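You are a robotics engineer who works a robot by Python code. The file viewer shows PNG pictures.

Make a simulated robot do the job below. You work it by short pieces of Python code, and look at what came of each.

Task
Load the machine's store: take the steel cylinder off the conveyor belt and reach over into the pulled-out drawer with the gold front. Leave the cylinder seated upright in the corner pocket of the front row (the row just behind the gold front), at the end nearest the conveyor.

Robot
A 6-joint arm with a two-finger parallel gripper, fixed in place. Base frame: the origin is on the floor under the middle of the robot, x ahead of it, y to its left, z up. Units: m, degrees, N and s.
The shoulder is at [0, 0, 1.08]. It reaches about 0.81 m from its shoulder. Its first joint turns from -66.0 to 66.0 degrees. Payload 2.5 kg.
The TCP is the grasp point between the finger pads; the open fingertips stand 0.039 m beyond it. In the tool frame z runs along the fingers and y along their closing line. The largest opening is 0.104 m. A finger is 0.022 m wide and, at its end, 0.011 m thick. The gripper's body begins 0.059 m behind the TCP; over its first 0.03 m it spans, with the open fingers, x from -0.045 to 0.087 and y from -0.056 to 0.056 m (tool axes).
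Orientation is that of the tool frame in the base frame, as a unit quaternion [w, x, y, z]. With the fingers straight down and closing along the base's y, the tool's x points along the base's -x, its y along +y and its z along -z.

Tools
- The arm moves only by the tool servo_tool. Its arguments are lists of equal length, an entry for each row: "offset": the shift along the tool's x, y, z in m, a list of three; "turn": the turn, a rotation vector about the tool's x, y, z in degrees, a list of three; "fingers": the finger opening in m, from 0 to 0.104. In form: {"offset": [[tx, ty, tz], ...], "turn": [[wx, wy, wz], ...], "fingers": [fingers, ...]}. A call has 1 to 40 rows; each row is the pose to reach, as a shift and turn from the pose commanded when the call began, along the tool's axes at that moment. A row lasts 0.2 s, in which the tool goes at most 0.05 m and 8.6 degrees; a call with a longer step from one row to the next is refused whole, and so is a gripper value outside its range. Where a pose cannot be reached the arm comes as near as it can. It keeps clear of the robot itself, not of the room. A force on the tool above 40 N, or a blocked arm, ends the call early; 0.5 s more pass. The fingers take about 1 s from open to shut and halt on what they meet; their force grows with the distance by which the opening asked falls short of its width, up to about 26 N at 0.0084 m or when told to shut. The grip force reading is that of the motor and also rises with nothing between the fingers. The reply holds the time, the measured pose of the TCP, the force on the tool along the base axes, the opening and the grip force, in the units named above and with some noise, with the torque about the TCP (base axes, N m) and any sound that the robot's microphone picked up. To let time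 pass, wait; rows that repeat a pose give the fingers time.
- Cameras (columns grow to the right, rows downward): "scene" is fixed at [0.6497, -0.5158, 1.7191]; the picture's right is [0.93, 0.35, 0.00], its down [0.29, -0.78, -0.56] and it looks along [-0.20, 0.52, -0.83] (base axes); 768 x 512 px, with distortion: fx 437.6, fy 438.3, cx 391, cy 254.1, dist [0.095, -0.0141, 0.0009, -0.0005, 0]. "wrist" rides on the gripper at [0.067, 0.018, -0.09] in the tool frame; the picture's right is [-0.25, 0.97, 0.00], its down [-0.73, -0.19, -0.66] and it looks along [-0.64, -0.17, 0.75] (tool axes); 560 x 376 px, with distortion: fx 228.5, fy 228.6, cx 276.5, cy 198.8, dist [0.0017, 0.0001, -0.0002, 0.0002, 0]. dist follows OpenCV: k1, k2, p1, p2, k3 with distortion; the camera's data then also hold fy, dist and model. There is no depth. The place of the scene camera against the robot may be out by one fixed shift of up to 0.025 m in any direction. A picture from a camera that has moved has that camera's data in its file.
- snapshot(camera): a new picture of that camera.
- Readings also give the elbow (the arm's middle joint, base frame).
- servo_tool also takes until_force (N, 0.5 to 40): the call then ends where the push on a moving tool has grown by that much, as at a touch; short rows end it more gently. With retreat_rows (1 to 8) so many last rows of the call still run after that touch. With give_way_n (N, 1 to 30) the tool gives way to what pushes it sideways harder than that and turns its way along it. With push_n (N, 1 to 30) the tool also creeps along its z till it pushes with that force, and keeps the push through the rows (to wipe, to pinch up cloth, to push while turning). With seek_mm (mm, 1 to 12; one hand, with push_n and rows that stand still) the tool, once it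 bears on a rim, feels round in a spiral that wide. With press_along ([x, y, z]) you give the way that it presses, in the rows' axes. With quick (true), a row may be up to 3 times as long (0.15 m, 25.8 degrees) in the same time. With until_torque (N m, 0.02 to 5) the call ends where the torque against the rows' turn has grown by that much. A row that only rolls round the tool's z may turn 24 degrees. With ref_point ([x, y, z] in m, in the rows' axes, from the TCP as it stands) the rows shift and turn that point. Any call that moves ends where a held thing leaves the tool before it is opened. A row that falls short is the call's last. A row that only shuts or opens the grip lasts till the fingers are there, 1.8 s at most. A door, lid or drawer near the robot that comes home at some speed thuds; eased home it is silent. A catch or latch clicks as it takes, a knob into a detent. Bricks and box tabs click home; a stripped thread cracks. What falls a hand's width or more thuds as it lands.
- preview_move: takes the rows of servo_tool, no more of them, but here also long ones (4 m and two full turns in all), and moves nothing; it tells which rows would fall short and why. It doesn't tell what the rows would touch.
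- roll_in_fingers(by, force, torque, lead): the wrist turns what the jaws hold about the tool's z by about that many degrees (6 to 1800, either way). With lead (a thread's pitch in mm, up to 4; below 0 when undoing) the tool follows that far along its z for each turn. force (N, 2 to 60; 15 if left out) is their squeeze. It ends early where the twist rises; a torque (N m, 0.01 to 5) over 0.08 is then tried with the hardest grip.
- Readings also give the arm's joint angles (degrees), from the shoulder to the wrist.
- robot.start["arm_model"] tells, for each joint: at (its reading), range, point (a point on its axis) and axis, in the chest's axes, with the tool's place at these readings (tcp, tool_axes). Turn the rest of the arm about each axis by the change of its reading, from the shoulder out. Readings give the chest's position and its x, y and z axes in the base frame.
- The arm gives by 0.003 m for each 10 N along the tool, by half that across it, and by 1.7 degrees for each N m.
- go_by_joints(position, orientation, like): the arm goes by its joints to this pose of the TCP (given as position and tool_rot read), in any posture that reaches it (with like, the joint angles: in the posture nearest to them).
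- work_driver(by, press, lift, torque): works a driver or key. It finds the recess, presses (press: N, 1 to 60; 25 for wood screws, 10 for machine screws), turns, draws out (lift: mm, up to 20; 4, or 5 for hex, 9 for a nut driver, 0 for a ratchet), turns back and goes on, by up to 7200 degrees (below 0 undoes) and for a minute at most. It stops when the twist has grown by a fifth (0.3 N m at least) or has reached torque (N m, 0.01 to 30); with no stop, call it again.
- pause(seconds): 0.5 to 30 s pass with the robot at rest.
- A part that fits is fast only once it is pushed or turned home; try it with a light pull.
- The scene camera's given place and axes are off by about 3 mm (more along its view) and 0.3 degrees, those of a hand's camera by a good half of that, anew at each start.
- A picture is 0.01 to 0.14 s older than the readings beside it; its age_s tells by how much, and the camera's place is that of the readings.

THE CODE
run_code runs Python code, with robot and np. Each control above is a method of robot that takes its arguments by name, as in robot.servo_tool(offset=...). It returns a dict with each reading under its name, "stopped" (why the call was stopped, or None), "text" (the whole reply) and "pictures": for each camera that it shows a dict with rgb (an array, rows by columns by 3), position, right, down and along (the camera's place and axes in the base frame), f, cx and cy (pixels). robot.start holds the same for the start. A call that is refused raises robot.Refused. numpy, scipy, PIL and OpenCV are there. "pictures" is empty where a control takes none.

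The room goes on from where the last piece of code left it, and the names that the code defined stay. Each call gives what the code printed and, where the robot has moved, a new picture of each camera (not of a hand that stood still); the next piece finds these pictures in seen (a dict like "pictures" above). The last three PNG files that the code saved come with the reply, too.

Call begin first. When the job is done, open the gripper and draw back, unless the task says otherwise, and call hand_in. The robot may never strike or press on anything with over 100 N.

Request:
begin()

```text
The code runs in /workdir/runs/start0.
clock: 0.0
position: [0.3292, -0.2152, 1.0851]
tool_rot: [0.0, 0.002, 1.0, -0.001]
force: [-1.3, -0.5, -0.5]
moment: [-0.02, 0.01, -0.02]
finger_gap: 0.1039
grip_force: 0.1
joint angles: [33.3, 19.6, 0.0, 95.3, -21.7, 76.9, -54.7]
elbow: [0.1168, -0.0748, 1.3786]
chest position: [0.0007, -0.0007, 1.0798]
chest axes: [[1.0, 0.0002, 0.0], [-0.0002, 1.0, 0.0], [0.0, 0.0, 1.0]]
at 0 s; pictures: scene, wrist
```

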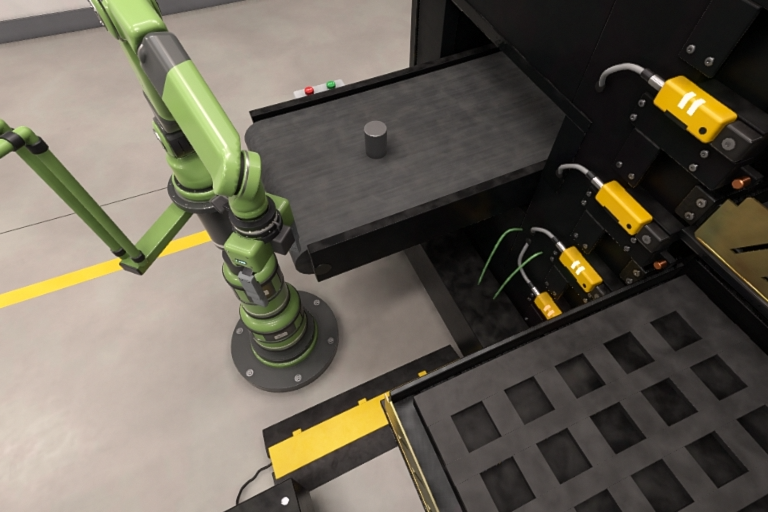

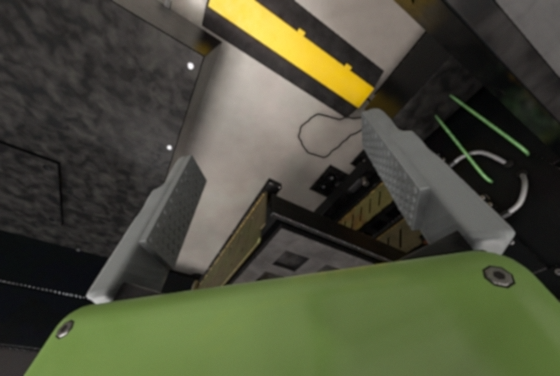

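```python
import pprint
s=robot.start
for k,v in s.items():
    if k!='pictures': print(k, v)
for c,p in s['pictures'].items():
    print(c,{k:(v if k!='rgb' else v.shape) for k,v in p.items()})
from PIL import Image
im=Image.fromarray(s['pictures']['scene']['rgb'])
im.resize((1536,1024),Image.LANCZOS).save('scene0.png')
```

```text
stopped None
text clock: 0.0
position: [0.3292, -0.2152, 1.0851]
tool_rot: [0.0, 0.002, 1.0, -0.001]
force: [-1.3, -0.5, -0.5]
moment: [-0.02, 0.01, -0.02]
finger_gap: 0.1039
grip_force: 0.1
joint angles: [33.3, 19.6, 0.0, 95.3, -21.7, 76.9, -54.7]
elbow: [0.1168, -0.0748, 1.3786]
chest position: [0.0007, -0.0007, 1.0798]
chest axes: [[1.0, 0.0002, 0.0], [-0.0002, 1.0, 0.0], [0.0, 0.0, 1.0]]
clock 0.0
position [0.3292, -0.2152, 1.0851]
tool_rot [0.0, 0.002, 1.0, -0.001]
force [-1.3, -0.5, -0.5]
moment [-0.02, 0.01, -0.02]
finger_gap 0.1039
grip_force 0.1
joint angles [33.3, 19.6, 0.0, 95.3, -21.7, 76.9, -54.7]
elbow [0.1168, -0.0748, 1.3786]
chest position [0.0007, -0.0007, 1.0798]
chest axes [[1.0, 0.0002, 0.0], [-0.0002, 1.0, 0.0], [0.0, 0.0, 1.0]]
arm_model {'at': [33.26, 19.58, 0.0, 95.27, -21.69, 76.88, -54.74], 'range': [[-64.0, 64.0], [-84.0, 118.0], [0.0, 0.0], [2.0, 147.0], [-164.0, 164.0], [-164.0, 164.0], [-172.0, 172.0]], 'point': [[0.0, 0.0, -0.115], [0.0, 0.0, 0.0], [0.0277, -0.0182, 0.0933], [0.114, -0.0748, 0.3017], [0.1892, -0.1241, 0.2903], [0.3285, -0.2155, 0.2131], [0.3285, -0.2155, 0.1491]], 'axis': [[0.0, 0.0, -1.0], [0.5485, 0.8361, 0.0], [0.0, 0.0, 0.0], [0.5485, 0.8361, 0.0], [0.7587, -0.4977, -0.4203], [0.7083, 0.4976, -0.5007], [-0.0003, -0.0005, -1.0]], 'slides': [False, False, False, False, False, False, False], 'tcp': [0.3284, -0.2156, 0.0046], 'tool_axes': [[-1.0, 0.0029, 0.0003], [0.0029, 1.0, -0.0005], [-0.0003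, -0.0005, -1.0]]}
scene {'position': array([ 0.6497, -0.5158,  1.7191]), 'right': array([0.9349, 0.3548, 0.    ]), 'down': array([ 0.2947, -0.7765, -0.557 ]), 'along': array([-0.1976,  0.5208, -0.8305]), 'f': 437.6, 'cx': 391.0, 'cy': 254.1, 'fy': 438.3, 'dist': array([ 0.095 , -0.0141,  0.0009, -0.0005,  0.    ]), 'model': 'radial', 'age_s': 0.03, 'rgb': (512, 768, 3)}
wrist {'position': array([ 0.2604, -0.1979,  1.1743]), 'right': array([0.2552, 0.9669, 0.0019]), 'down': array([ 0.729 , -0.1937,  0.6565]), 'along': array([ 0.6351, -0.1661, -0.7544]), 'f': 228.5, 'cx': 276.5, 'cy': 198.8, 'fy': 228.6, 'dist': array([ 0.0017,  0.0001, -0.0002,  0.0002,  0.    ]), 'model': 'radial', 'age_s': 0.023, 'rgb': (376, 560, 3)}
at 0 s; pictures: scene0.png
```

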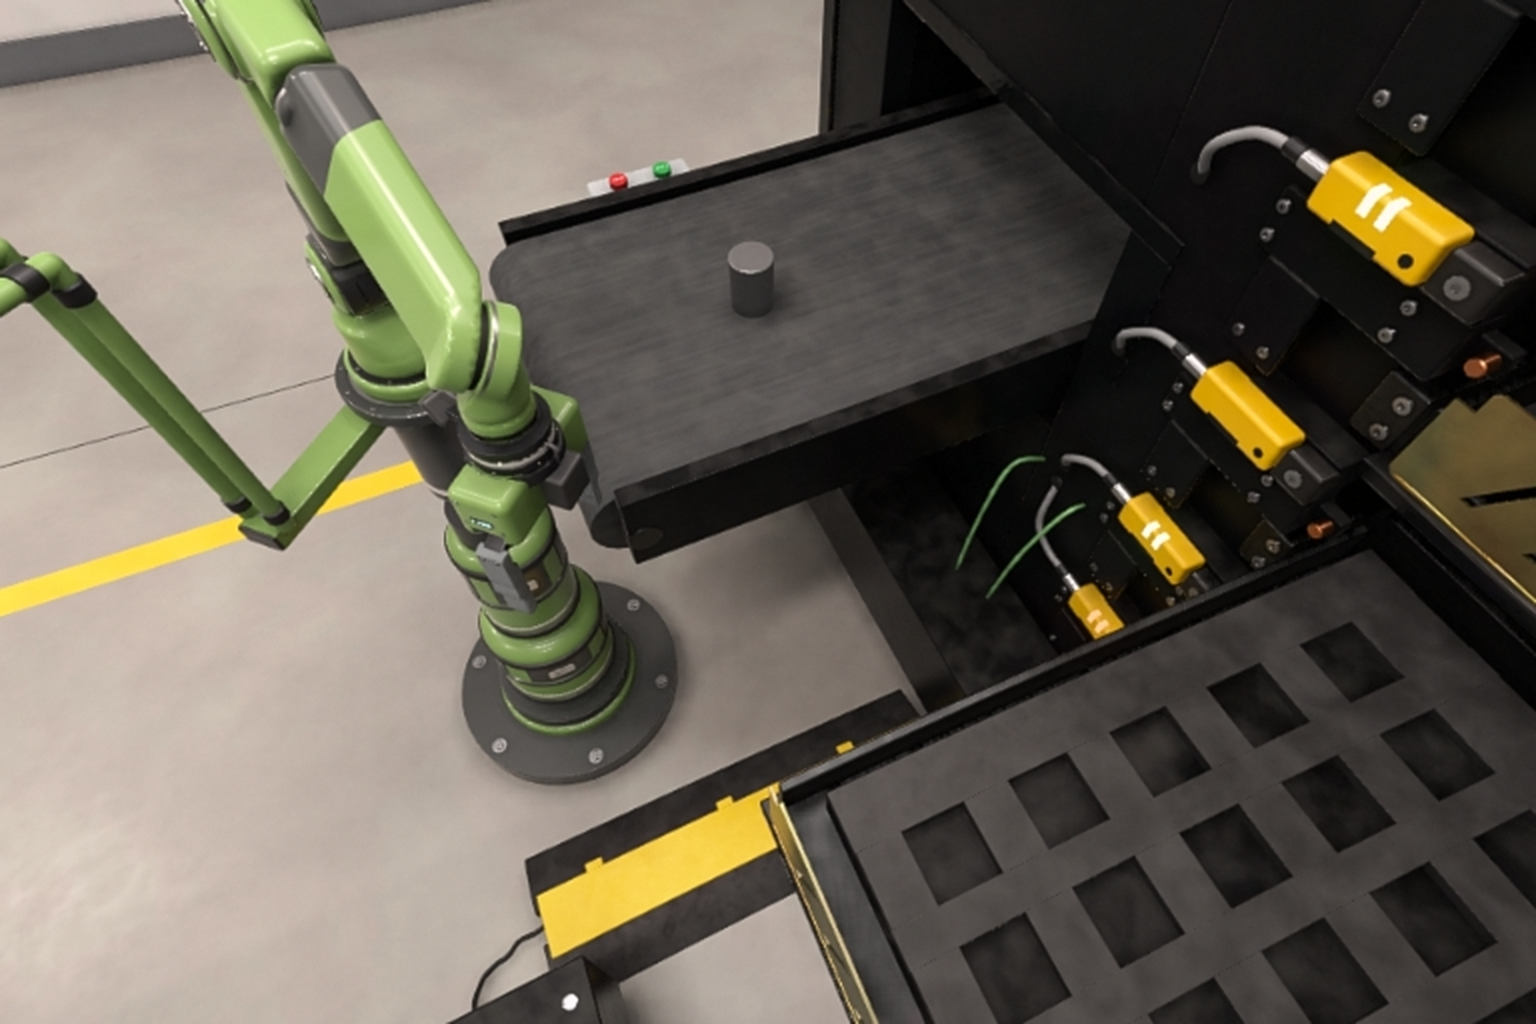

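```python
import cv2
from scipy.spatial.transform import Rotation as Rot
def K(p): return np.array([[p['f'],0,p['cx']],[0,p.get('fy',p['f']),p['cy']],[0,0,1.]])
def ray(p,u,v):
    x,y=cv2.undistortPoints(np.array([[[u,v]]],float),K(p),np.array(p['dist'],float))[0,0]
    d=np.array(p['along'])+x*np.array(p['right'])+y*np.array(p['down'])
    return np.array(p['position'],float),d/np.linalg.norm(d)
def onz(p,u,v,z):
    o,d=ray(p,u,v); return o+d*(z-o[2])/d[2]
def proj(p,P):
    P=np.atleast_2d(P)-np.array(p['position'])
    C=np.stack([P@p['right'],P@p['down'],P@p['along']],1)
    return cv2.projectPoints(C,np.zeros(3),np.zeros(3),K(p),np.array(p['dist'],float))[0][:,0]
def tri(obs):
    A=np.zeros((3,3));b=np.zeros(3);rs=[]
    for p,u,v in obs:
        o,d=ray(p,u,v);M=np.eye(3)-np.outer(d,d);A+=M;b+=M@o;rs.append((o,M))
    X=np.linalg.solve(A,b)
    return X,[float(np.linalg.norm(M@(X-o))) for o,M in rs]
def crop(p,box,s,name,gamma=1.0):
    a=p['rgb'].astype(float)/255
    a=(a**gamma*255).clip(0,255).astype(np.uint8)
    im=Image.fromarray(a).crop(box); im=im.resize((im.width*s,im.height*s),Image.BICUBIC); im.save(name)
np.set_printoptions(precision=4,suppress=True)
S0=s['pictures']['scene'];W0=s['pictures']['wrist']
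crop(W0,(150,130,450,330),4,'w.png',0.6)
crop(S0,(340,300,768,512),3,'s.png',0.6)
print(tri([(S0,388,394),(W0,272,183)]))
print(tri([(S0,475,426),(W0,290,261)]))
```

```text
(array([ 0.5433, -0.2725,  0.7919]), [0.009204923454371046, 0.00920492345437105])
(array([ 0.7241, -0.2827,  0.8617]), [0.0037464377968376593, 0.0037464377968377967])
at 0 s; pictures: w.png, s.png
```

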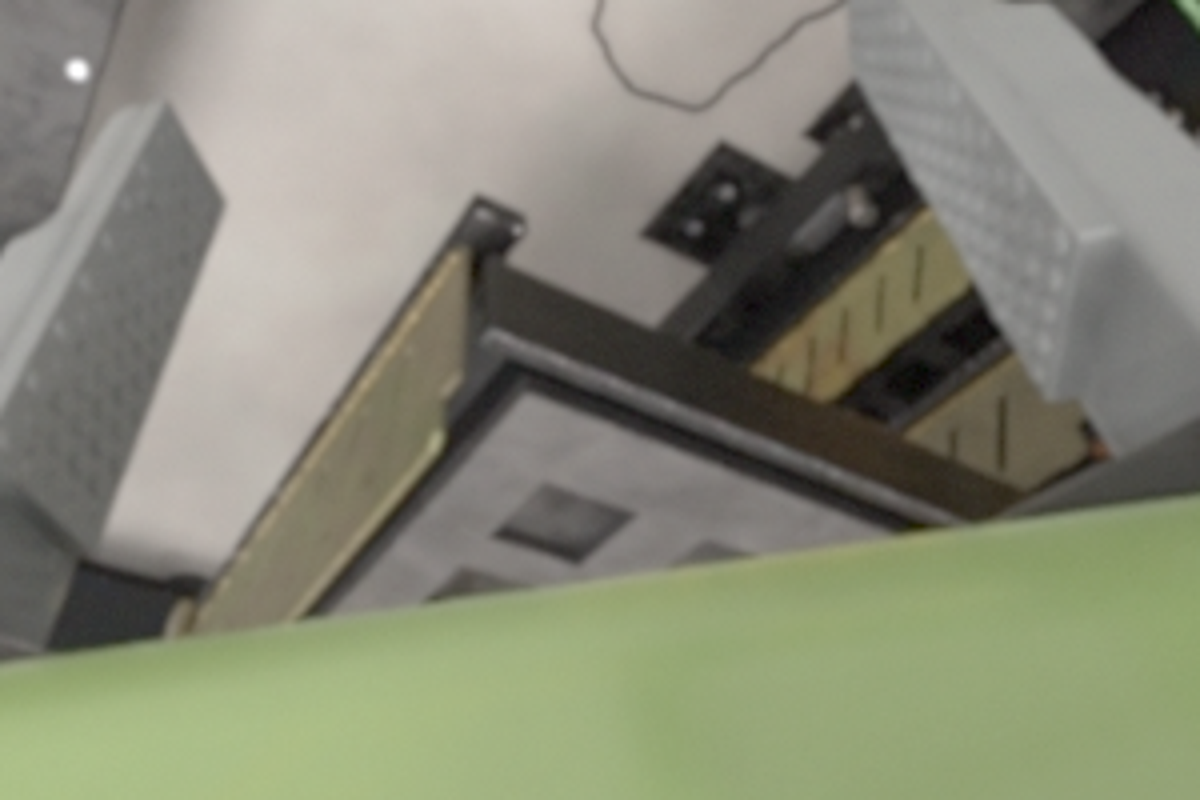

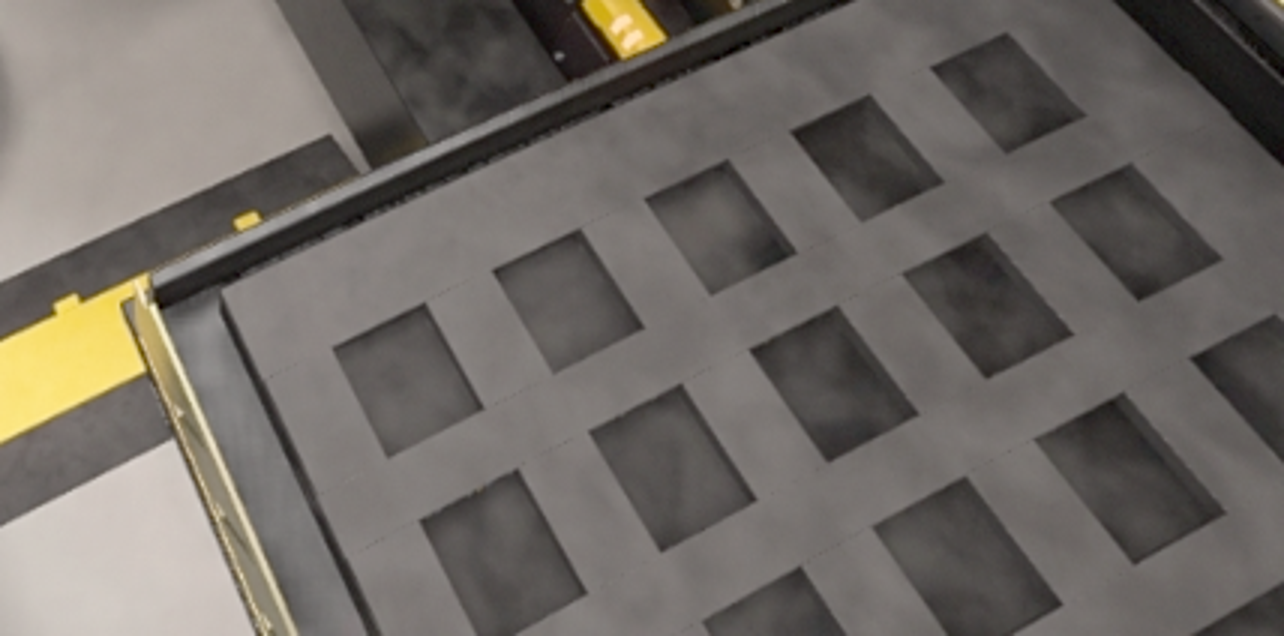

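```python
AM=s['arm_model']; SH=np.array([0,0,1.08])
def fk(q,pts=False):
    R=np.eye(3);t=np.zeros(3);P=[]
    for i in range(7):
        a=np.array(AM['axis'][i]);p=np.array(AM['point'][i])
        P.append(R@p+t+SH)
        if np.linalg.norm(a)<.5: continue
        Ri=Rot.from_rotvec(a/np.linalg.norm(a)*np.radians(q[i]-AM['at'][i])).as_matrix()
        t=R@(p-Ri@p)+t;R=R@Ri
    pos=R@np.array(AM['tcp'])+t+SH; Rt=R@np.array(AM['tool_axes']).T
    return (pos,Rt,np.array(P)) if pts else (pos,Rt)
from scipy.optimize import least_squares
RNG=np.array(AM['range']);IDX=[0,1,3,4,5,6]
def ik(p,R,q0):
    def f(x):
        q=np.zeros(7);q[IDX]=x;a,B=fk(q)
        return np.r_[(a-p)*1000,np.degrees(Rot.from_matrix(B@R.T).as_rotvec())*3]
    x0=np.clip(np.array(q0,float)[IDX],RNG[IDX,0]+.01,RNG[IDX,1]-.01)
    r=least_squares(f,x0,bounds=(RNG[IDX,0],RNG[IDX,1]))
    q=np.zeros(7);q[IDX]=r.x;return q,np.linalg.norm(r.fun)
def q2R(q): return Rot.from_quat([q[1],q[2],q[3],q[0]]).as_matrix()
def R2q(R):
    q=Rot.from_matrix(R).as_quat();return [float(q[3]),float(q[0]),float(q[1]),float(q[2])]
last=s; grip=0.104
def pose(): return np.array(last['position']),q2R(last['tool_rot'])
def rows_to(p,R,step=0.03,ang=6,frm=None):
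    p0,R0=frm if frm is not None else pose()
    d=R0.T@(np.array(p)-p0); w=np.degrees(Rot.from_matrix(R0.T@R).as_rotvec())
    n=int(max(1,np.ceil(np.linalg.norm(d)/step),np.ceil(np.linalg.norm(w)/ang)))
    return [list(map(float,d*(i+1)/n)) for i in range(n)],[list(map(float,w*(i+1)/n)) for i in range(n)]
def show(r):
    print('t',r['clock'],'p',r['position'],'q',r['tool_rot'],'F',r['force'],'M',r['moment'],'gap',r['finger_gap'],'gf',r['grip_force'],'J',r['joint angles'],'stop',r['stopped'])
def move(p,R=None,f=None,step=0.03,ang=6,hold=0,**kw):
    global last,grip
    if R is None: R=pose()[1]
    if f is not None: grip=f
    o,t=rows_to(p,R,step,ang)
    o+= [o[-1]]*hold; t+=[t[-1]]*hold
    assert len(o)<=40,len(o)
    last=robot.servo_tool(offset=o,turn=t,fingers=[grip]*len(o),**kw); show(last); return last
def prev(p,R):
    o,t=rows_to(p,R)
    return robot.preview_move(offset=o,turn=t,fingers=[grip]*len(o))['text']
def snap(c='wrist'):
    return robot.snapshot(camera=c)['pictures'][c]
Rd=np.array([[-1,0,0],[0,1,0],[0,0,-1.]])
def Rtool(yaw,tilt,roll=0):
    # yaw: heading of lean; tilt from straight down towards heading; roll about tool z
    return Rot.from_euler('z',yaw,degrees=True).as_matrix()@Rot.from_euler('y',-tilt,degrees=True).as_matrix()@Rd@Rot.from_euler('z',roll,degrees=True).as_matrix()
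print(fk(s['joint angles']))
print(tri([(S0,388,394),(W0,272.5,213.7)]))
for a,b in [((333,348),(548,482)),((425,302),(635,513)),((483,408),(580,563)),((389,457),(495,535))]:
    print(tri([(S0,340+a[0]/3-.33,300+a[1]/3-.33),(W0,150+b[0]/4-.37,130+b[1]/4-.37)]))
print(prev([0.47,-0.25,1.12],Rtool(0,10)))
```

```text
(array([ 0.3281, -0.2157,  1.0843]), array([[-1.    ,  0.0044, -0.0013],
       [ 0.0044,  1.    ,  0.0001],
       [ 0.0013,  0.0001, -1.    ]]))
(array([ 0.5558, -0.2835,  0.8641]), [0.00037731404891578794, 0.0003773140489158747])
(array([ 0.6778, -0.2811,  0.8631]), [0.002806180016125373, 0.0028061800161254544])
(array([ 0.7235, -0.2363,  0.8624]), [0.005890305416845794, 0.005890305416845753])
(array([ 0.7716, -0.281 ,  0.8589]), [0.003918110329096752, 0.003918110329096694])
(array([ 0.726, -0.326,  0.859]), [0.001994510508585454, 0.0019945105085853363])
every row is in reach
at 0 s; pictures: scene, wrist
```

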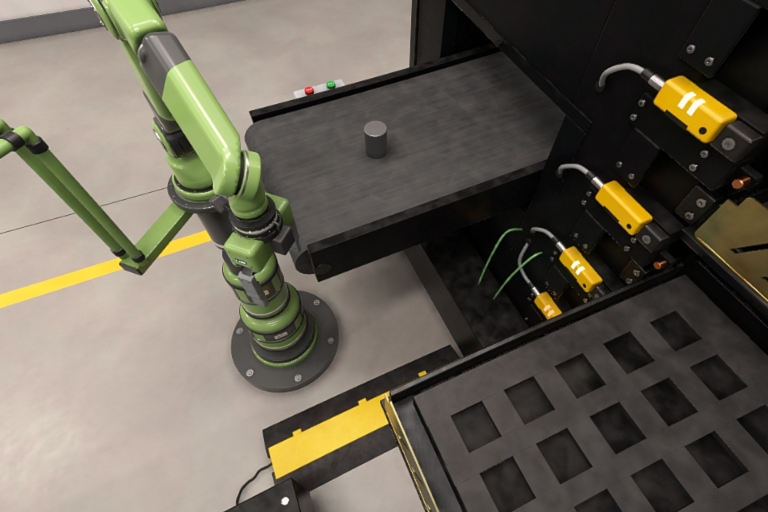

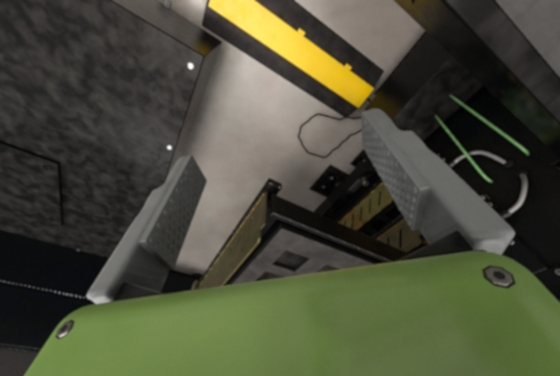

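```python
move([0.50,-0.25,1.10],Rtool(0,15),hold=2)
W1=snap();crop(W1,(0,0,560,376),2,'w.png',0.7)
```

```text
t 1.8 p [0.5006, -0.2491, 1.1012] q [0.129, 0.001, 0.992, 0.001] F [-0.5, 0.2, 0.3] M [0.01, -0.01, -0.01] gap 0.1039 gf 0.1 J [29.2, 42.0, 0.0, 54.8, -16.4, 83.5, -54.9] stop None
at 2 s; pictures: scene, wrist, w.png
```

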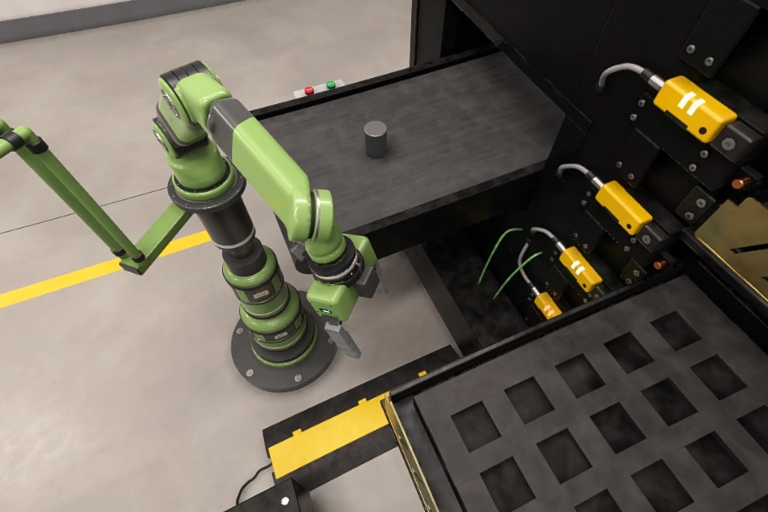

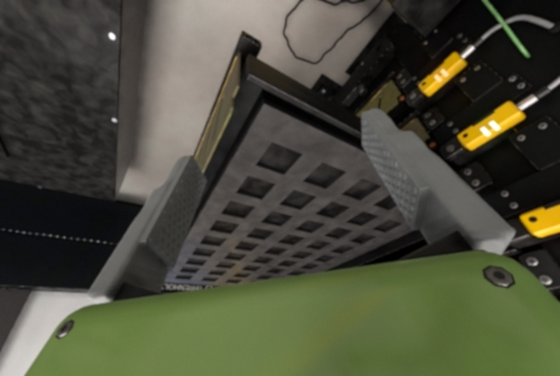

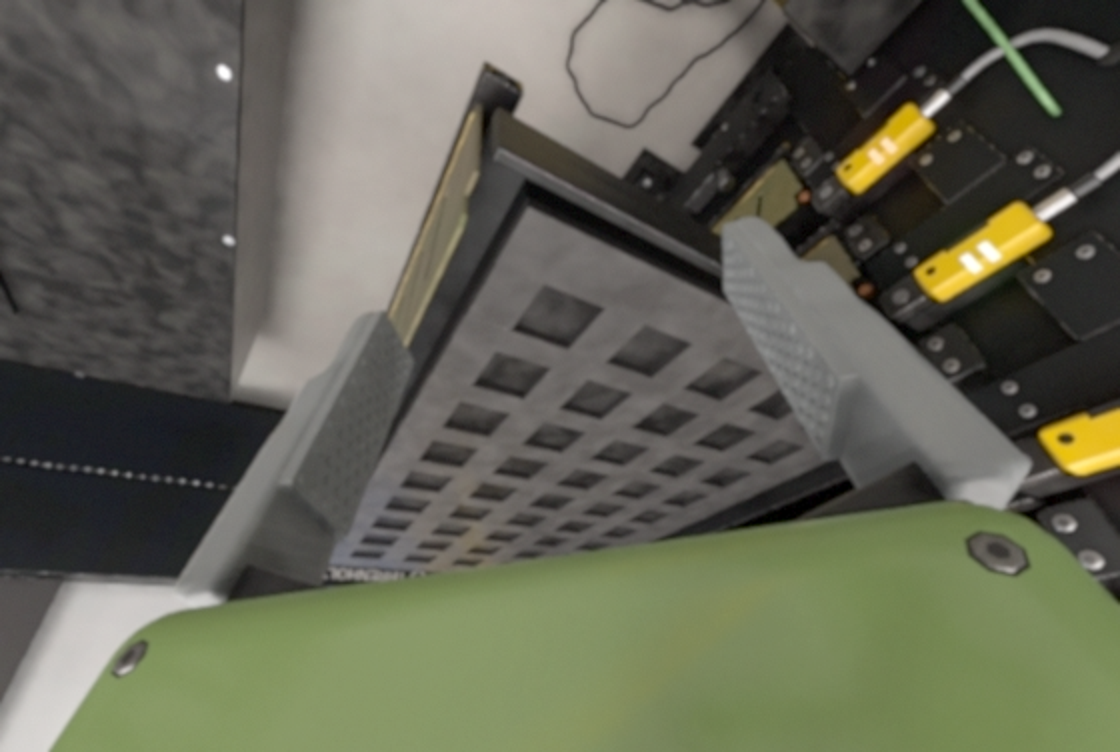

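```python
p=[0.60,-0.27,1.02];R=Rtool(-20,20)
print(prev(p,R))
move(p,R,hold=2)
W2=snap();crop(W2,(0,0,560,376),2,'w.png',0.7)
```

```text
every row is in reach
t 3.4 p [0.6001, -0.2705, 1.0173] q [0.173, 0.169, 0.97, -0.03] F [-0.4, 0.2, -0.1] M [-0.04, -0.01, -0.01] gap 0.1039 gf 0.0 J [24.8, 69.8, 0.0, 16.3, -23.9, 87.9, -30.9] stop None
at 3 s; pictures: scene, wrist, w.png
```

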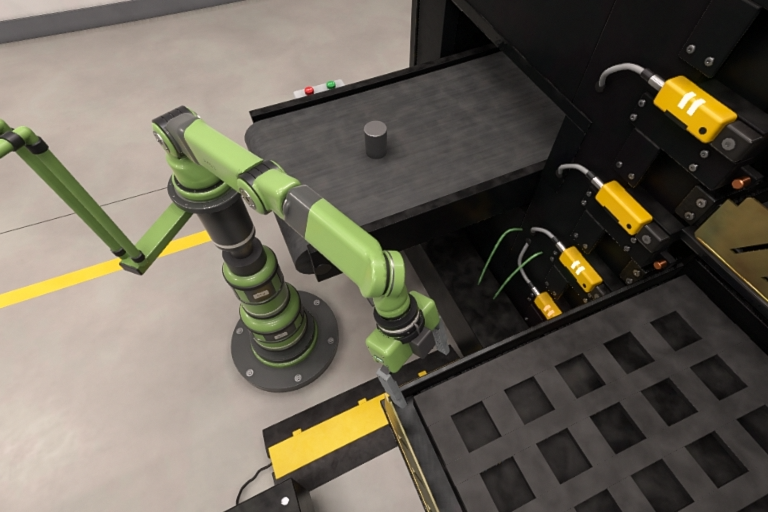

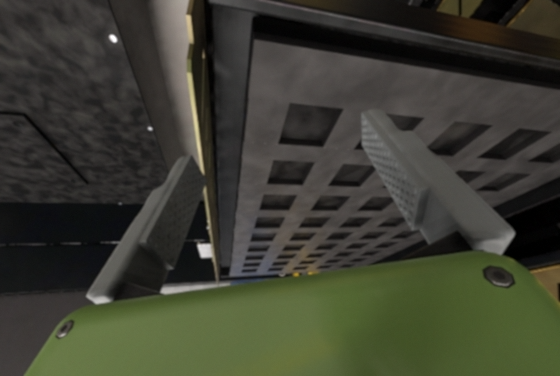

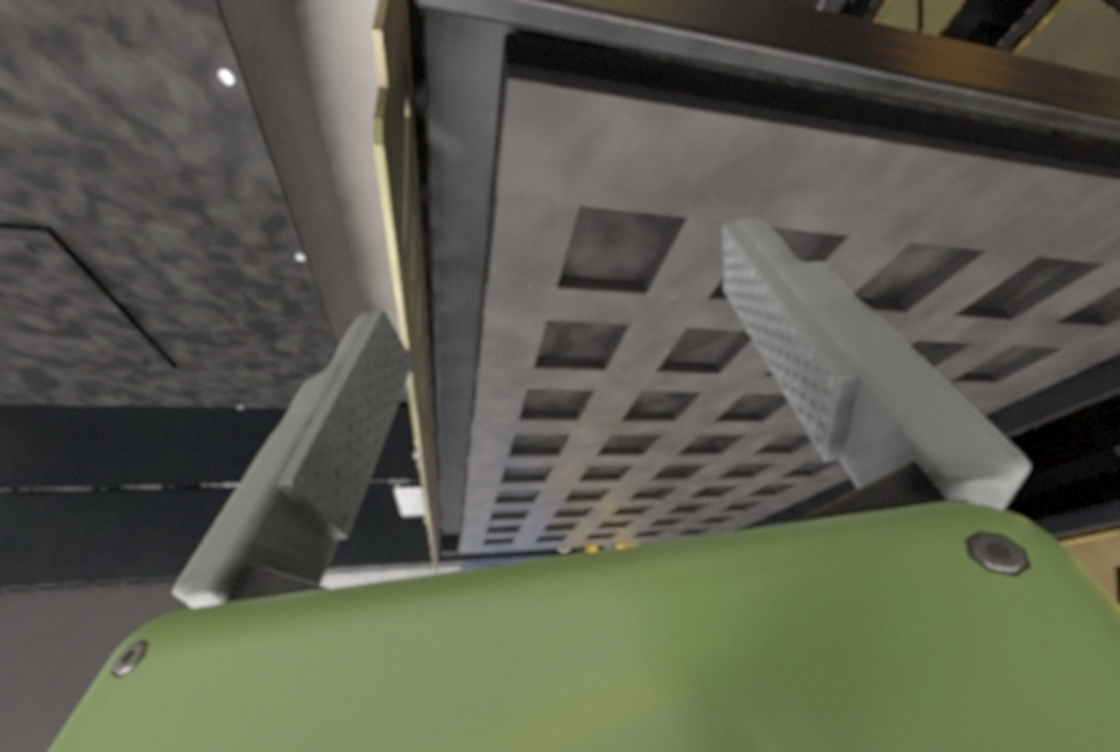

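```python
crop(W2,(260,85,360,165),10,'a.png',0.7)
crop(W1,(230,120,330,200),10,'b.png',0.7)
crop(S0,(425,385,525,465),10,'c.png',0.7)
```

```text
at 3 s; pictures: a.png, b.png, c.png
```

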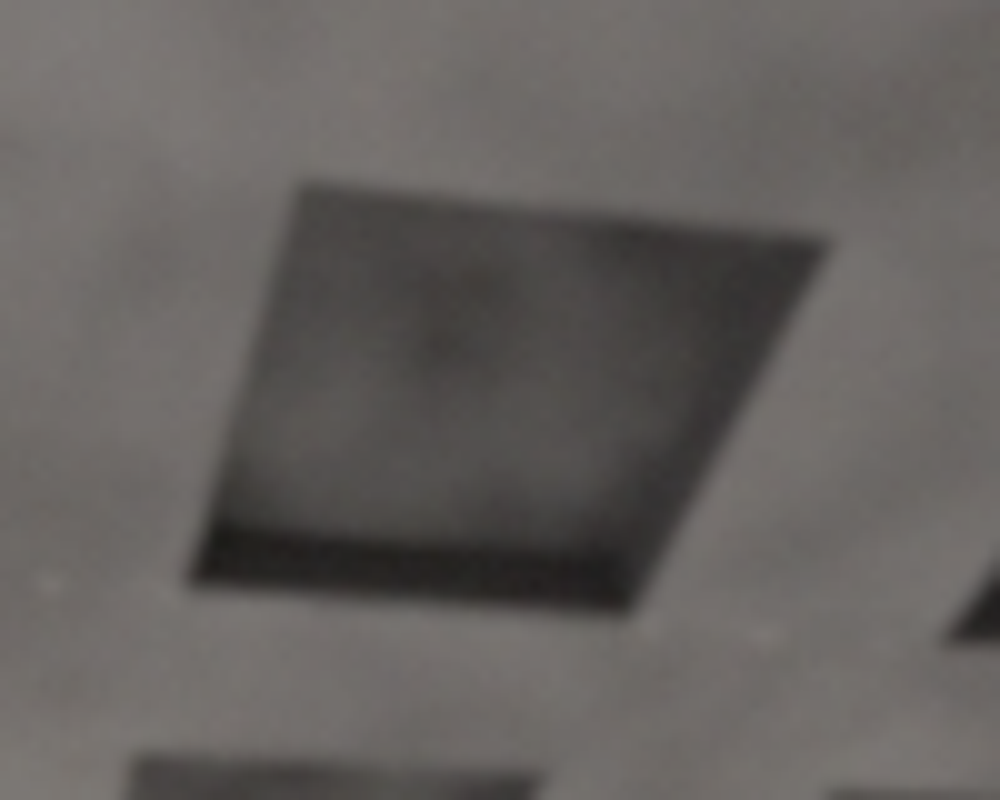

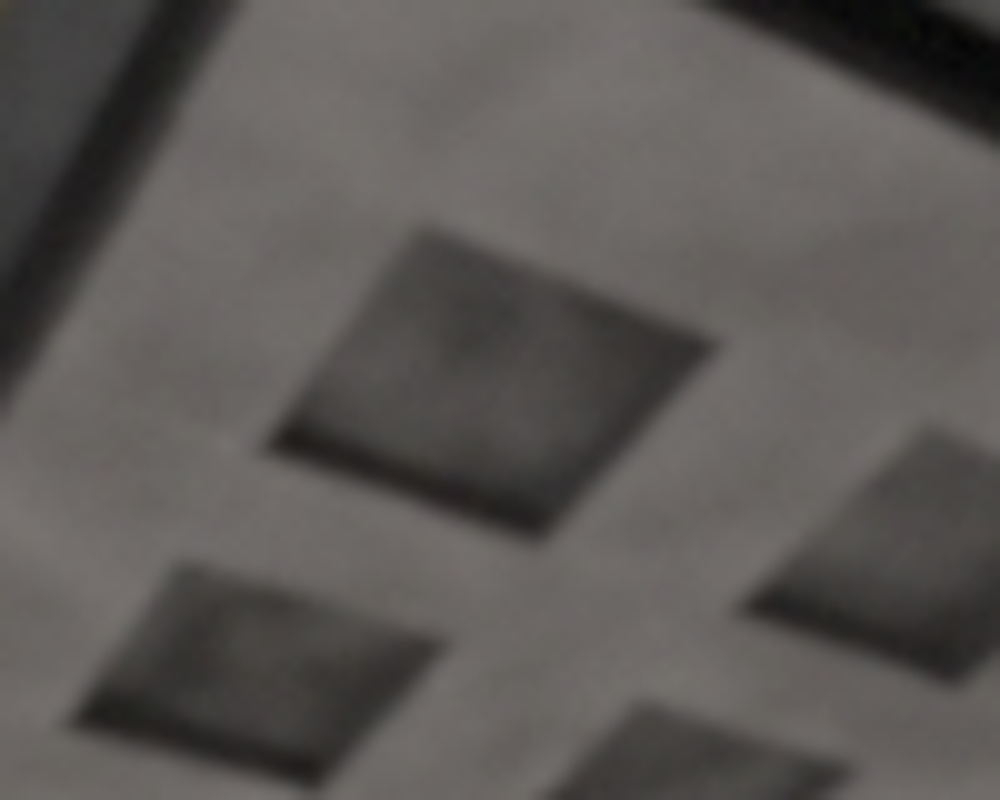

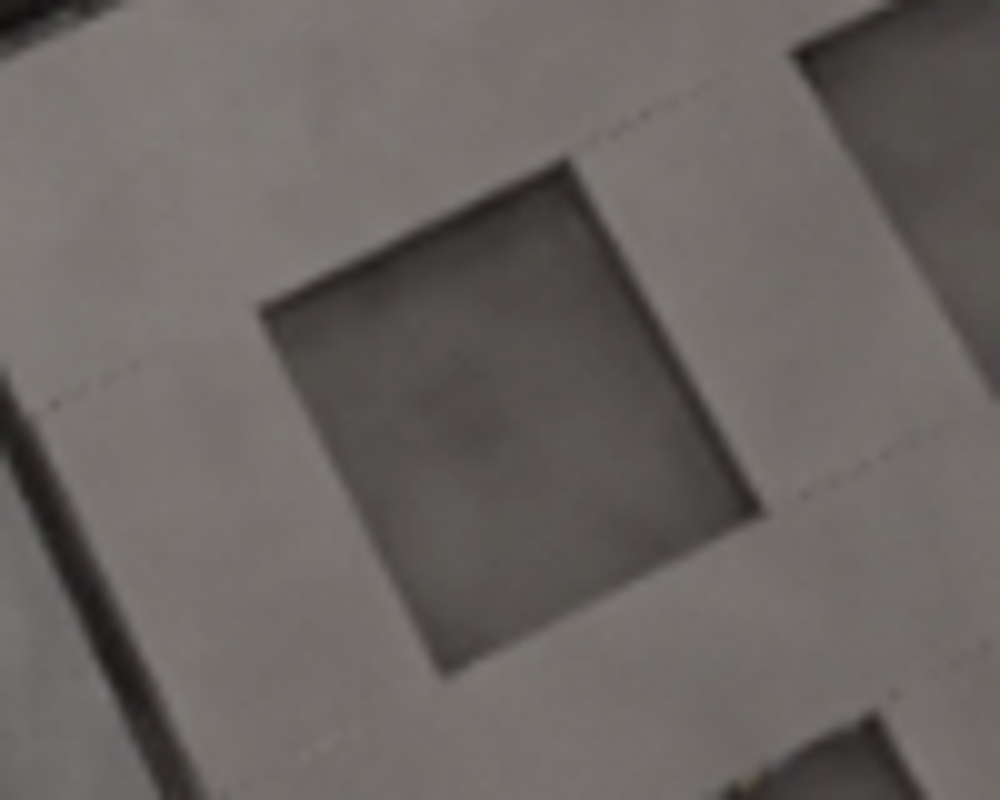

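```python
def uc(box,s,pt): return (box[0]+pt[0]/s-.5, box[1]+pt[1]/s-.5)
c2=[uc((260,85),10,a) for a in [(298,180),(838,237),(632,620),(184,588)]]
c1=[uc((230,120),10,a) for a in [(422,222),(724,343),(542,548),(260,452)]]
c0=[uc((150,130),4,a) for a in [(548,482),(635,513),(580,563),(495,535)]]
cs=[uc((425,385),10,a) for a in [(257,310),(568,154),(766,516),(444,683)]]
PC=[]
for i in range(4):
    X,e=tri([(W2,*c2[i]),(W1,*c1[i]),(W0,*c0[i])]);PC.append(X)
    print(X,np.round(e,4),tri([(W2,*c2[i]),(S0,*cs[i])]), onz(S0,*cs[i],X[2]))
PC=np.array(PC);print(PC.mean(0),[np.linalg.norm(PC[i]-PC[(i+1)%4]) for i in range(4)])
# depth
for dz in (0.01,0.015,0.02,0.025,0.03):
    print(dz,(proj(W2,PC[2:]-[0,0,dz])-proj(W2,PC[2:]))*10)
```

```text
[ 0.6788 -0.2873  0.8609] [0.0014 0.0017 0.003 ] (array([ 0.6753, -0.2834,  0.8696]), [0.0038832412581448943, 0.003883241258145084]) [ 0.678  -0.2778  0.8609]
[ 0.7334 -0.2427  0.8521] [0.0005 0.0003 0.0003] (array([ 0.7224, -0.2365,  0.8675]), [0.005380977170048309, 0.005380977170048309]) [ 0.7261 -0.2262  0.8521]
[ 0.785  -0.2898  0.8487] [0.0018 0.0008 0.0025] (array([ 0.7707, -0.2834,  0.8645]), [0.00468295360842434, 0.004682953608424352]) [ 0.7754 -0.2748  0.8487]
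[ 0.725  -0.3323  0.8602] [0.0023 0.0024 0.0046] (array([ 0.7236, -0.3299,  0.8656]), [0.0034830244905699474, 0.0034830244905698442]) [ 0.7263 -0.3259  0.8602]
[ 0.7306 -0.288   0.8555] [np.float64(0.07109057229873786), np.float64(0.0699447490933863), np.float64(0.07442775083536092), np.float64(0.06447985364617792)]
0.01 [[-12.3732 -49.6634]
 [ -6.7252 -54.0647]]
0.015 [[-18.4301 -73.9768]
 [-10.0104 -80.4769]]
0.02 [[ -24.4029  -97.9541]
 [ -13.2455 -106.4881]]
0.025 [[ -30.2934 -121.6025]
 [ -16.4318 -132.1076]]
0.03 [[ -36.1032 -144.9286]
 [ -19.5702 -157.3442]]
at 3 s; pictures: none, as the robot has not moved
```

```python
qn=last['joint angles']
pk=np.array([0.725,-0.284])
yawp=np.degrees(np.arctan2(pk[1],pk[0]));print(yawp)
for tilt in (45,50,55,60,65,70,75):
  for back in (0,0.01,0.02):
    R=Rtool(yawp,tilt,180)
    out=[]
    for z in (0.89,0.93):
        p=np.r_[pk,z]-back*R[:,2]
        w=p-0.2085*R[:,2]-SH
        q,e=ik(p,R,[22,70,0,30,-20,50,150])
        out.append((round(np.linalg.norm(w),4),np.round(q).tolist(),round(e,1)))
    print(tilt,back,out)
```

```text
-21.391477681899918
45 0 [(np.float64(0.6326), [21.0, 90.0, 0.0, 11.0, -9.0, 34.0, 171.0], np.float64(24.1)), (np.float64(0.6312), [21.0, 87.0, 0.0, 11.0, -10.0, 39.0, 170.0], np.float64(22.3))]
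45 0.01 [(np.float64(0.6251), [21.0, 89.0, 0.0, 11.0, -9.0, 37.0, 171.0], np.float64(17.9)), (np.float64(0.6242), [21.0, 86.0, 0.0, 11.0, -11.0, 41.0, 169.0], np.float64(16.6))]
45 0.02 [(np.float64(0.6177), [21.0, 89.0, 0.0, 11.0, -10.0, 39.0, 170.0], np.float64(11.9)), (np.float64(0.6172), [21.0, 85.0, 0.0, 11.0, -11.0, 43.0, 169.0], np.float64(11.2))]
50 0 [(np.float64(0.6214), [21.0, 91.0, 0.0, 10.0, -7.0, 30.0, 172.0], np.float64(15.8)), (np.float64(0.6191), [21.0, 87.0, 0.0, 11.0, -9.0, 34.0, 171.0], np.float64(13.4))]
50 0.01 [(np.float64(0.6133), [21.0, 90.0, 0.0, 11.0, -8.0, 32.0, 172.0], np.float64(8.9)), (np.float64(0.6113), [21.0, 87.0, 0.0, 11.0, -9.0, 37.0, 171.0], np.float64(7.1))]
50 0.02 [(np.float64(0.6051), [21.0, 89.0, 0.0, 11.0, -9.0, 34.0, 171.0], np.float64(2.2)), (np.float64(0.6036), [21.0, 86.0, 0.0, 11.0, -10.0, 39.0, 170.0], np.float64(0.9))]
55 0 [(np.float64(0.6119), [22.0, 92.0, 0.0, 10.0, -5.0, 24.0, 172.0], np.float64(8.3)), (np.float64(0.6086), [21.0, 89.0, 0.0, 10.0, -7.0, 29.0, 172.0], np.float64(5.2))]
55 0.01 [(np.float64(0.6031), [21.0, 93.0, 0.0, 7.0, -7.0, 29.0, 172.0], np.float64(1.0)), (np.float64(0.6002), [22.0, 84.0, 0.0, 19.0, -5.0, 26.0, 172.0], np.float64(1.3))]
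55 0.02 [(np.float64(0.5944), [22.0, 82.0, 0.0, 29.0, 0.0, 15.0, 172.0], np.float64(2.1)), (np.float64(0.5918), [22.0, 77.0, 0.0, 32.0, -1.0, 18.0, 172.0], np.float64(2.1))]
60 0 [(np.float64(0.6042), [22.0, 94.0, 0.0, 9.0, -2.0, 19.0, 172.0], np.float64(2.6)), (np.float64(0.5998), [22.0, 85.0, 0.0, 21.0, -0.0, 16.0, 172.0], np.float64(2.1))]
60 0.01 [(np.float64(0.5949), [22.0, 85.0, 0.0, 29.0, 4.0, 7.0, 172.0], np.float64(1.5)), (np.float64(0.5908), [22.0, 79.0, 0.0, 33.0, 3.0, 9.0, 172.0], np.float64(1.7))]
60 0.02 [(np.float64(0.5857), [21.0, 80.0, 0.0, 38.0, 7.0, 2.0, 172.0], np.float64(0.5)), (np.float64(0.5819), [22.0, 75.0, 0.0, 41.0, 6.0, 5.0, 172.0], np.float64(1.1))]
65 0 [(np.float64(0.5984), [21.0, 89.0, 0.0, 24.0, 7.0, 2.0, 172.0], np.float64(0.6)), (np.float64(0.5929), [21.0, 82.0, 0.0, 31.0, 7.0, 2.0, 172.0], np.float64(0.5))]
65 0.01 [(np.float64(0.5888), [21.0, 84.0, 0.0, 35.0, 10.0, -4.0, 172.0], np.float64(1.3)), (np.float64(0.5835), [21.0, 78.0, 0.0, 39.0, 9.0, -3.0, 172.0], np.float64(0.8))]
65 0.02 [(np.float64(0.5791), [21.0, 80.0, 0.0, 42.0, 12.0, -8.0, 172.0], np.float64(3.0)), (np.float64(0.574), [21.0, 75.0, 0.0, 46.0, 11.0, -6.0, 172.0], np.float64(2.1))]
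70 0 [(np.float64(0.5947), [21.0, 89.0, 0.0, 28.0, 12.0, -8.0, 172.0], np.float64(2.8)), (np.float64(0.588), [21.0, 82.0, 0.0, 35.0, 12.0, -8.0, 172.0], np.float64(2.8))]
70 0.01 [(np.float64(0.5848), [21.0, 84.0, 0.0, 37.0, 15.0, -13.0, 172.0], np.float64(5.4)), (np.float64(0.5782), [21.0, 78.0, 0.0, 42.0, 14.0, -12.0, 172.0], np.float64(4.7))]
70 0.02 [(np.float64(0.5749), [20.0, 81.0, 0.0, 44.0, 17.0, -17.0, 172.0], np.float64(7.6)), (np.float64(0.5685), [21.0, 75.0, 0.0, 48.0, 16.0, -15.0, 172.0], np.float64(6.5))]
75 0 [(np.float64(0.5931), [21.0, 91.0, 0.0, 28.0, 16.0, -15.0, 172.0], np.float64(6.6)), (np.float64(0.5852), [21.0, 83.0, 0.0, 36.0, 16.0, -16.0, 172.0], np.float64(7.0))]
75 0.01 [(np.float64(0.5831), [20.0, 86.0, 0.0, 37.0, 19.0, -20.0, 172.0], np.float64(10.0)), (np.float64(0.5752), [20.0, 79.0, 0.0, 43.0, 18.0, -20.0, 172.0], np.float64(9.5))]
75 0.02 [(np.float64(0.5731), [20.0, 83.0, 0.0, 44.0, 21.0, -24.0, 172.0], np.float64(12.8)), (np.float64(0.5653), [20.0, 77.0, 0.0, 49.0, 20.0, -23.0, 172.0], np.float64(11.8))]
at 3 s; pictures: none, as the robot has not moved
```

```python
for tilt in (55,58,62):
  for dy in (-15,-10,10,15):
    R=Rtool(yawp+dy,tilt,180)
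    out=[]
    for z in (0.89,0.93,0.98):
        p=np.r_[pk,z]-0.02*R[:,2]
        w=p-0.2085*R[:,2]-SH
        q,e=ik(p,R,[22,70,0,30,-20,50,150])
        out.append((float(round(np.linalg.norm(w),4)),np.round(q).astype(int).tolist(),float(round(e,1))))
    print(tilt,dy,out)
for z in (0.85,0.9,0.95): print(onz(S0,375.5,128,z+.06),onz(S0,376,151,z))
crop(S0,(345,110,405,170),14,'c.png',0.7)
```

```text
55 -15 [(0.6027, [17, 91, 0, 11, 155, -34, 51], 0.1), (0.6001, [22, 74, 0, 43, 13, 5, 172], 42.3), (0.6006, [21, 85, 0, 2, -15, 48, 172], 39.0)]
55 -10 [(0.5981, [22, 80, 0, 37, 9, 8, 172], 28.7), (0.5955, [22, 76, 0, 37, 5, 13, 172], 29.4), (0.596, [21, 85, 0, 2, -15, 47, 172], 24.8)]
55 10 [(0.5981, [25, 85, 0, 24, 28, 23, 135], 0.0), (0.5955, [25, 79, 0, 28, 25, 25, 137], 0.0), (0.596, [25, 75, 0, 27, 18, 30, 142], 0.0)]
55 15 [(0.6027, [26, 91, 0, 11, 25, 34, 129], 0.2), (0.6001, [26, 82, 0, 21, 28, 33, 128], 0.0), (0.6006, [26, 78, 0, 20, 21, 38, 132], 0.0)]
58 -15 [(0.5976, [17, 85, 0, 25, 133, -24, 68], 0.0), (0.5943, [17, 79, 0, 30, 136, -25, 65], 0.0), (0.594, [22, 68, 0, 47, 13, 3, 172], 42.7)]
58 -10 [(0.5928, [18, 83, 0, 31, 132, -16, 63], 0.0), (0.5895, [22, 74, 0, 44, 12, 2, 172], 28.0), (0.5891, [22, 69, 0, 42, 7, 10, 172], 29.6)]
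58 10 [(0.5928, [25, 83, 0, 31, 48, 16, 117], 0.0), (0.5895, [25, 77, 0, 35, 42, 18, 123], 0.0), (0.5891, [25, 72, 0, 35, 31, 22, 132], 0.0)]
58 15 [(0.5976, [26, 85, 0, 25, 47, 24, 112], 0.0), (0.5943, [26, 79, 0, 30, 44, 25, 115], 0.0), (0.594, [26, 74, 0, 30, 35, 29, 122], 0.0)]
62 -15 [(0.5919, [16, 84, 0, 32, 107, -21, 93], 0.0), (0.5876, [16, 78, 0, 36, 112, -21, 88], 0.0), (0.5861, [16, 72, 0, 37, 123, -23, 76], 0.0)]
62 -10 [(0.5869, [18, 82, 0, 37, 95, -14, 99], 0.0), (0.5826, [18, 76, 0, 40, 104, -14, 89], 0.0), (0.5811, [18, 71, 0, 41, 123, -16, 71], 0.0)]
62 10 [(0.5869, [25, 82, 0, 37, 85, 14, 82], 0.0), (0.5826, [25, 76, 0, 40, 76, 14, 91], 0.0), (0.5811, [25, 71, 0, 41, 57, 16, 109], 0.0)]
62 15 [(0.5919, [27, 84, 0, 32, 73, 21, 87], 0.0), (0.5876, [27, 78, 0, 36, 68, 21, 92], 0.0), (0.5861, [27, 72, 0, 37, 56, 23, 104], 0.0)]
[0.2705 0.3642 0.91  ] [0.2792 0.3414 0.85  ]
[0.294  0.3098 0.96  ] [0.3005 0.2921 0.9   ]
[0.3174 0.2554 1.01  ] [0.3218 0.2428 0.95  ]
at 3 s; pictures: c.png
```

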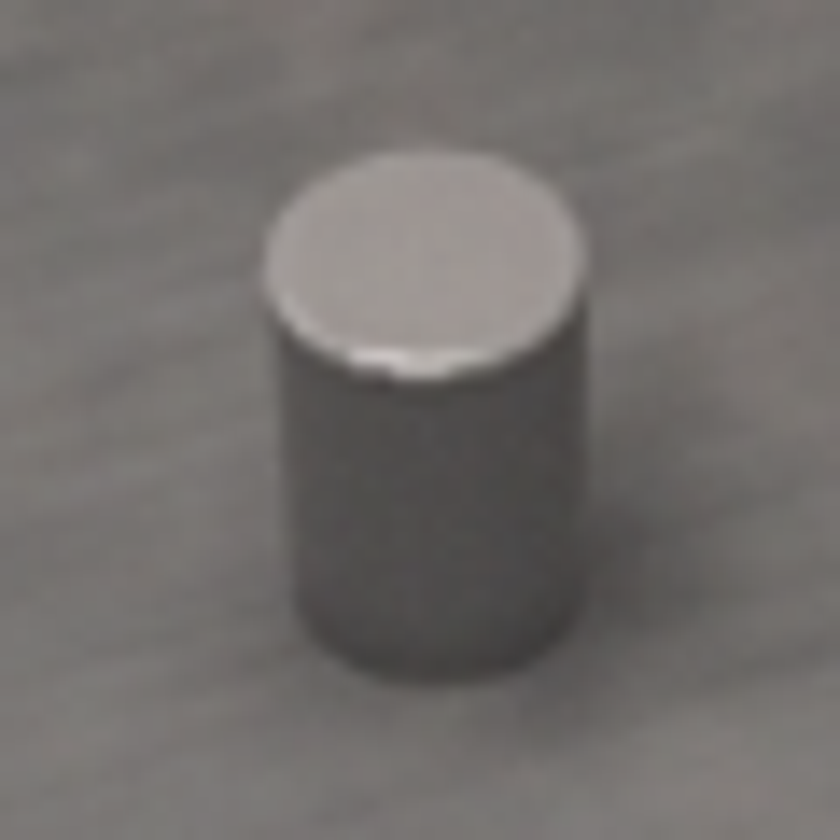

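```python
from scipy.spatial.transform import Slerp
def check(ways,q=None,frm=None,verbose=True):
    q=np.array(last['joint angles'] if q is None else q,float)
    p0,R0=frm if frm is not None else pose()
    for p,R in ways:
        o,t=rows_to(p,R,0.03,6,(p0,R0));mx=0;me=0
        for a,b in zip(o,t):
            q2,e=ik(p0+R0@np.array(a),R0@Rot.from_rotvec(np.radians(b)).as_matrix(),q)
            mx=max(mx,np.abs(q2-q).max());me=max(me,e);q=q2
        if verbose: print(len(o),np.round(q),'maxstep',round(mx,1),'err',round(me,2),'elbow',fk(q,True)[2][3],'wrist',fk(q,True)[2][5])
        p0,R0=np.array(p,float),R
    return q
TILT=58;RP=Rtool(yawp+12,TILT,180)
ways=[([0.55,-0.23,1.08],Rtool(-15,35,0)),([0.55,-0.23,1.08],Rtool(-12,40,90)),([0.58,-0.23,1.08],Rtool(-10,45,180)),(np.r_[pk,1.0]-0.02*RP[:,2],RP)]
check(ways)
```

```text
3 [ 25.  36.   0.  76.   0.  39. -26.] maxstep 32.9 err 0.0 elbow [ 0.1983 -0.0909  1.3291] wrist [ 0.4345 -0.1991  1.2508]
15 [26. 35.  0. 81. 13. 30. 53.] maxstep 5.8 err 0.0 elbow [ 0.1901 -0.0918  1.3351] wrist [ 0.4189 -0.2022  1.2397]
15 [ 25.  38.   0.  78.  22.  26. 135.] maxstep 6.1 err 0.0 elbow [ 0.2045 -0.0962  1.3219] wrist [ 0.4347 -0.2045  1.2274]
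6 [ 25.  72.   0.  32.  29.  27. 131.] maxstep 13.5 err 0.0 elbow [ 0.2908 -0.1375  1.1585] wrist [ 0.5338 -0.2524  1.121 ]
at 3 s; pictures: none, as the robot has not moved
```

```python
move(*ways[0],step=0.012,ang=3)
move(*ways[1]);move(*ways[2],hold=2)
W3=snap();S3=snap('scene')
```

```text
t 5.4 p [0.5492, -0.2299, 1.0831] q [0.299, 0.125, 0.945, -0.041] F [0.4, 0.0, 0.4] M [0.03, -0.01, 0.0] gap 0.1039 gf 0.0 J [24.5, 36.0, 0.0, 76.3, -0.4, 38.7, -25.7] stop None
t 8.8 p [0.55, -0.2302, 1.0798] q [0.263, 0.731, 0.591, 0.215] F [0.1, -0.4, -0.8] M [-0.01, -0.04, -0.02] gap 0.1039 gf 0.0 J [25.9, 35.1, 0.0, 81.3, 12.8, 30.4, 53.1] stop None
t 12.3 p [0.5796, -0.23, 1.0787] q [0.033, 0.92, -0.08, 0.381] F [0.9, 0.6, -1.1] M [0.01, -0.01, -0.01] gap 0.1039 gf 0.0 J [25.2, 38.4, 0.0, 78.1, 23.2, 25.7, 134.7] stop None
at 12 s; pictures: scene, wrist
```

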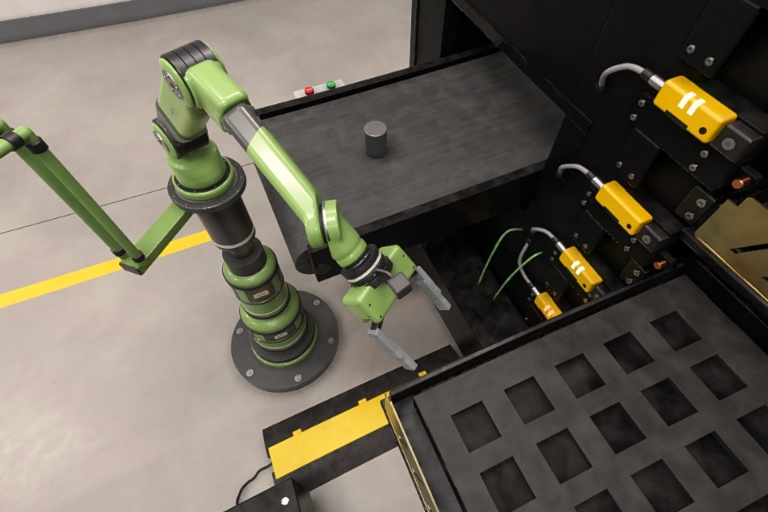

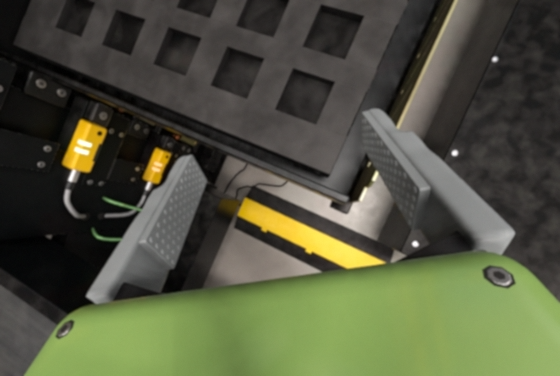

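```python
move(*ways[3],step=0.012,hold=3)
W4=snap();S4=snap('scene')
crop(W3,(255,55,355,135),10,'a.png',0.7)
crop(W4,(0,0,560,376),2,'b.png',0.7)
```

```text
t 15.6 p [0.7071, -0.2828, 1.012] q [0.038, 0.871, -0.071, 0.485] F [0.9, 0.3, 0.5] M [0.01, -0.01, -0.01] gap 0.1039 gf 0.1 J [25.5, 71.5, 0.0, 32.1, 29.9, 27.2, 130.0] stop None
at 16 s; pictures: scene, wrist, a.png, b.png
```

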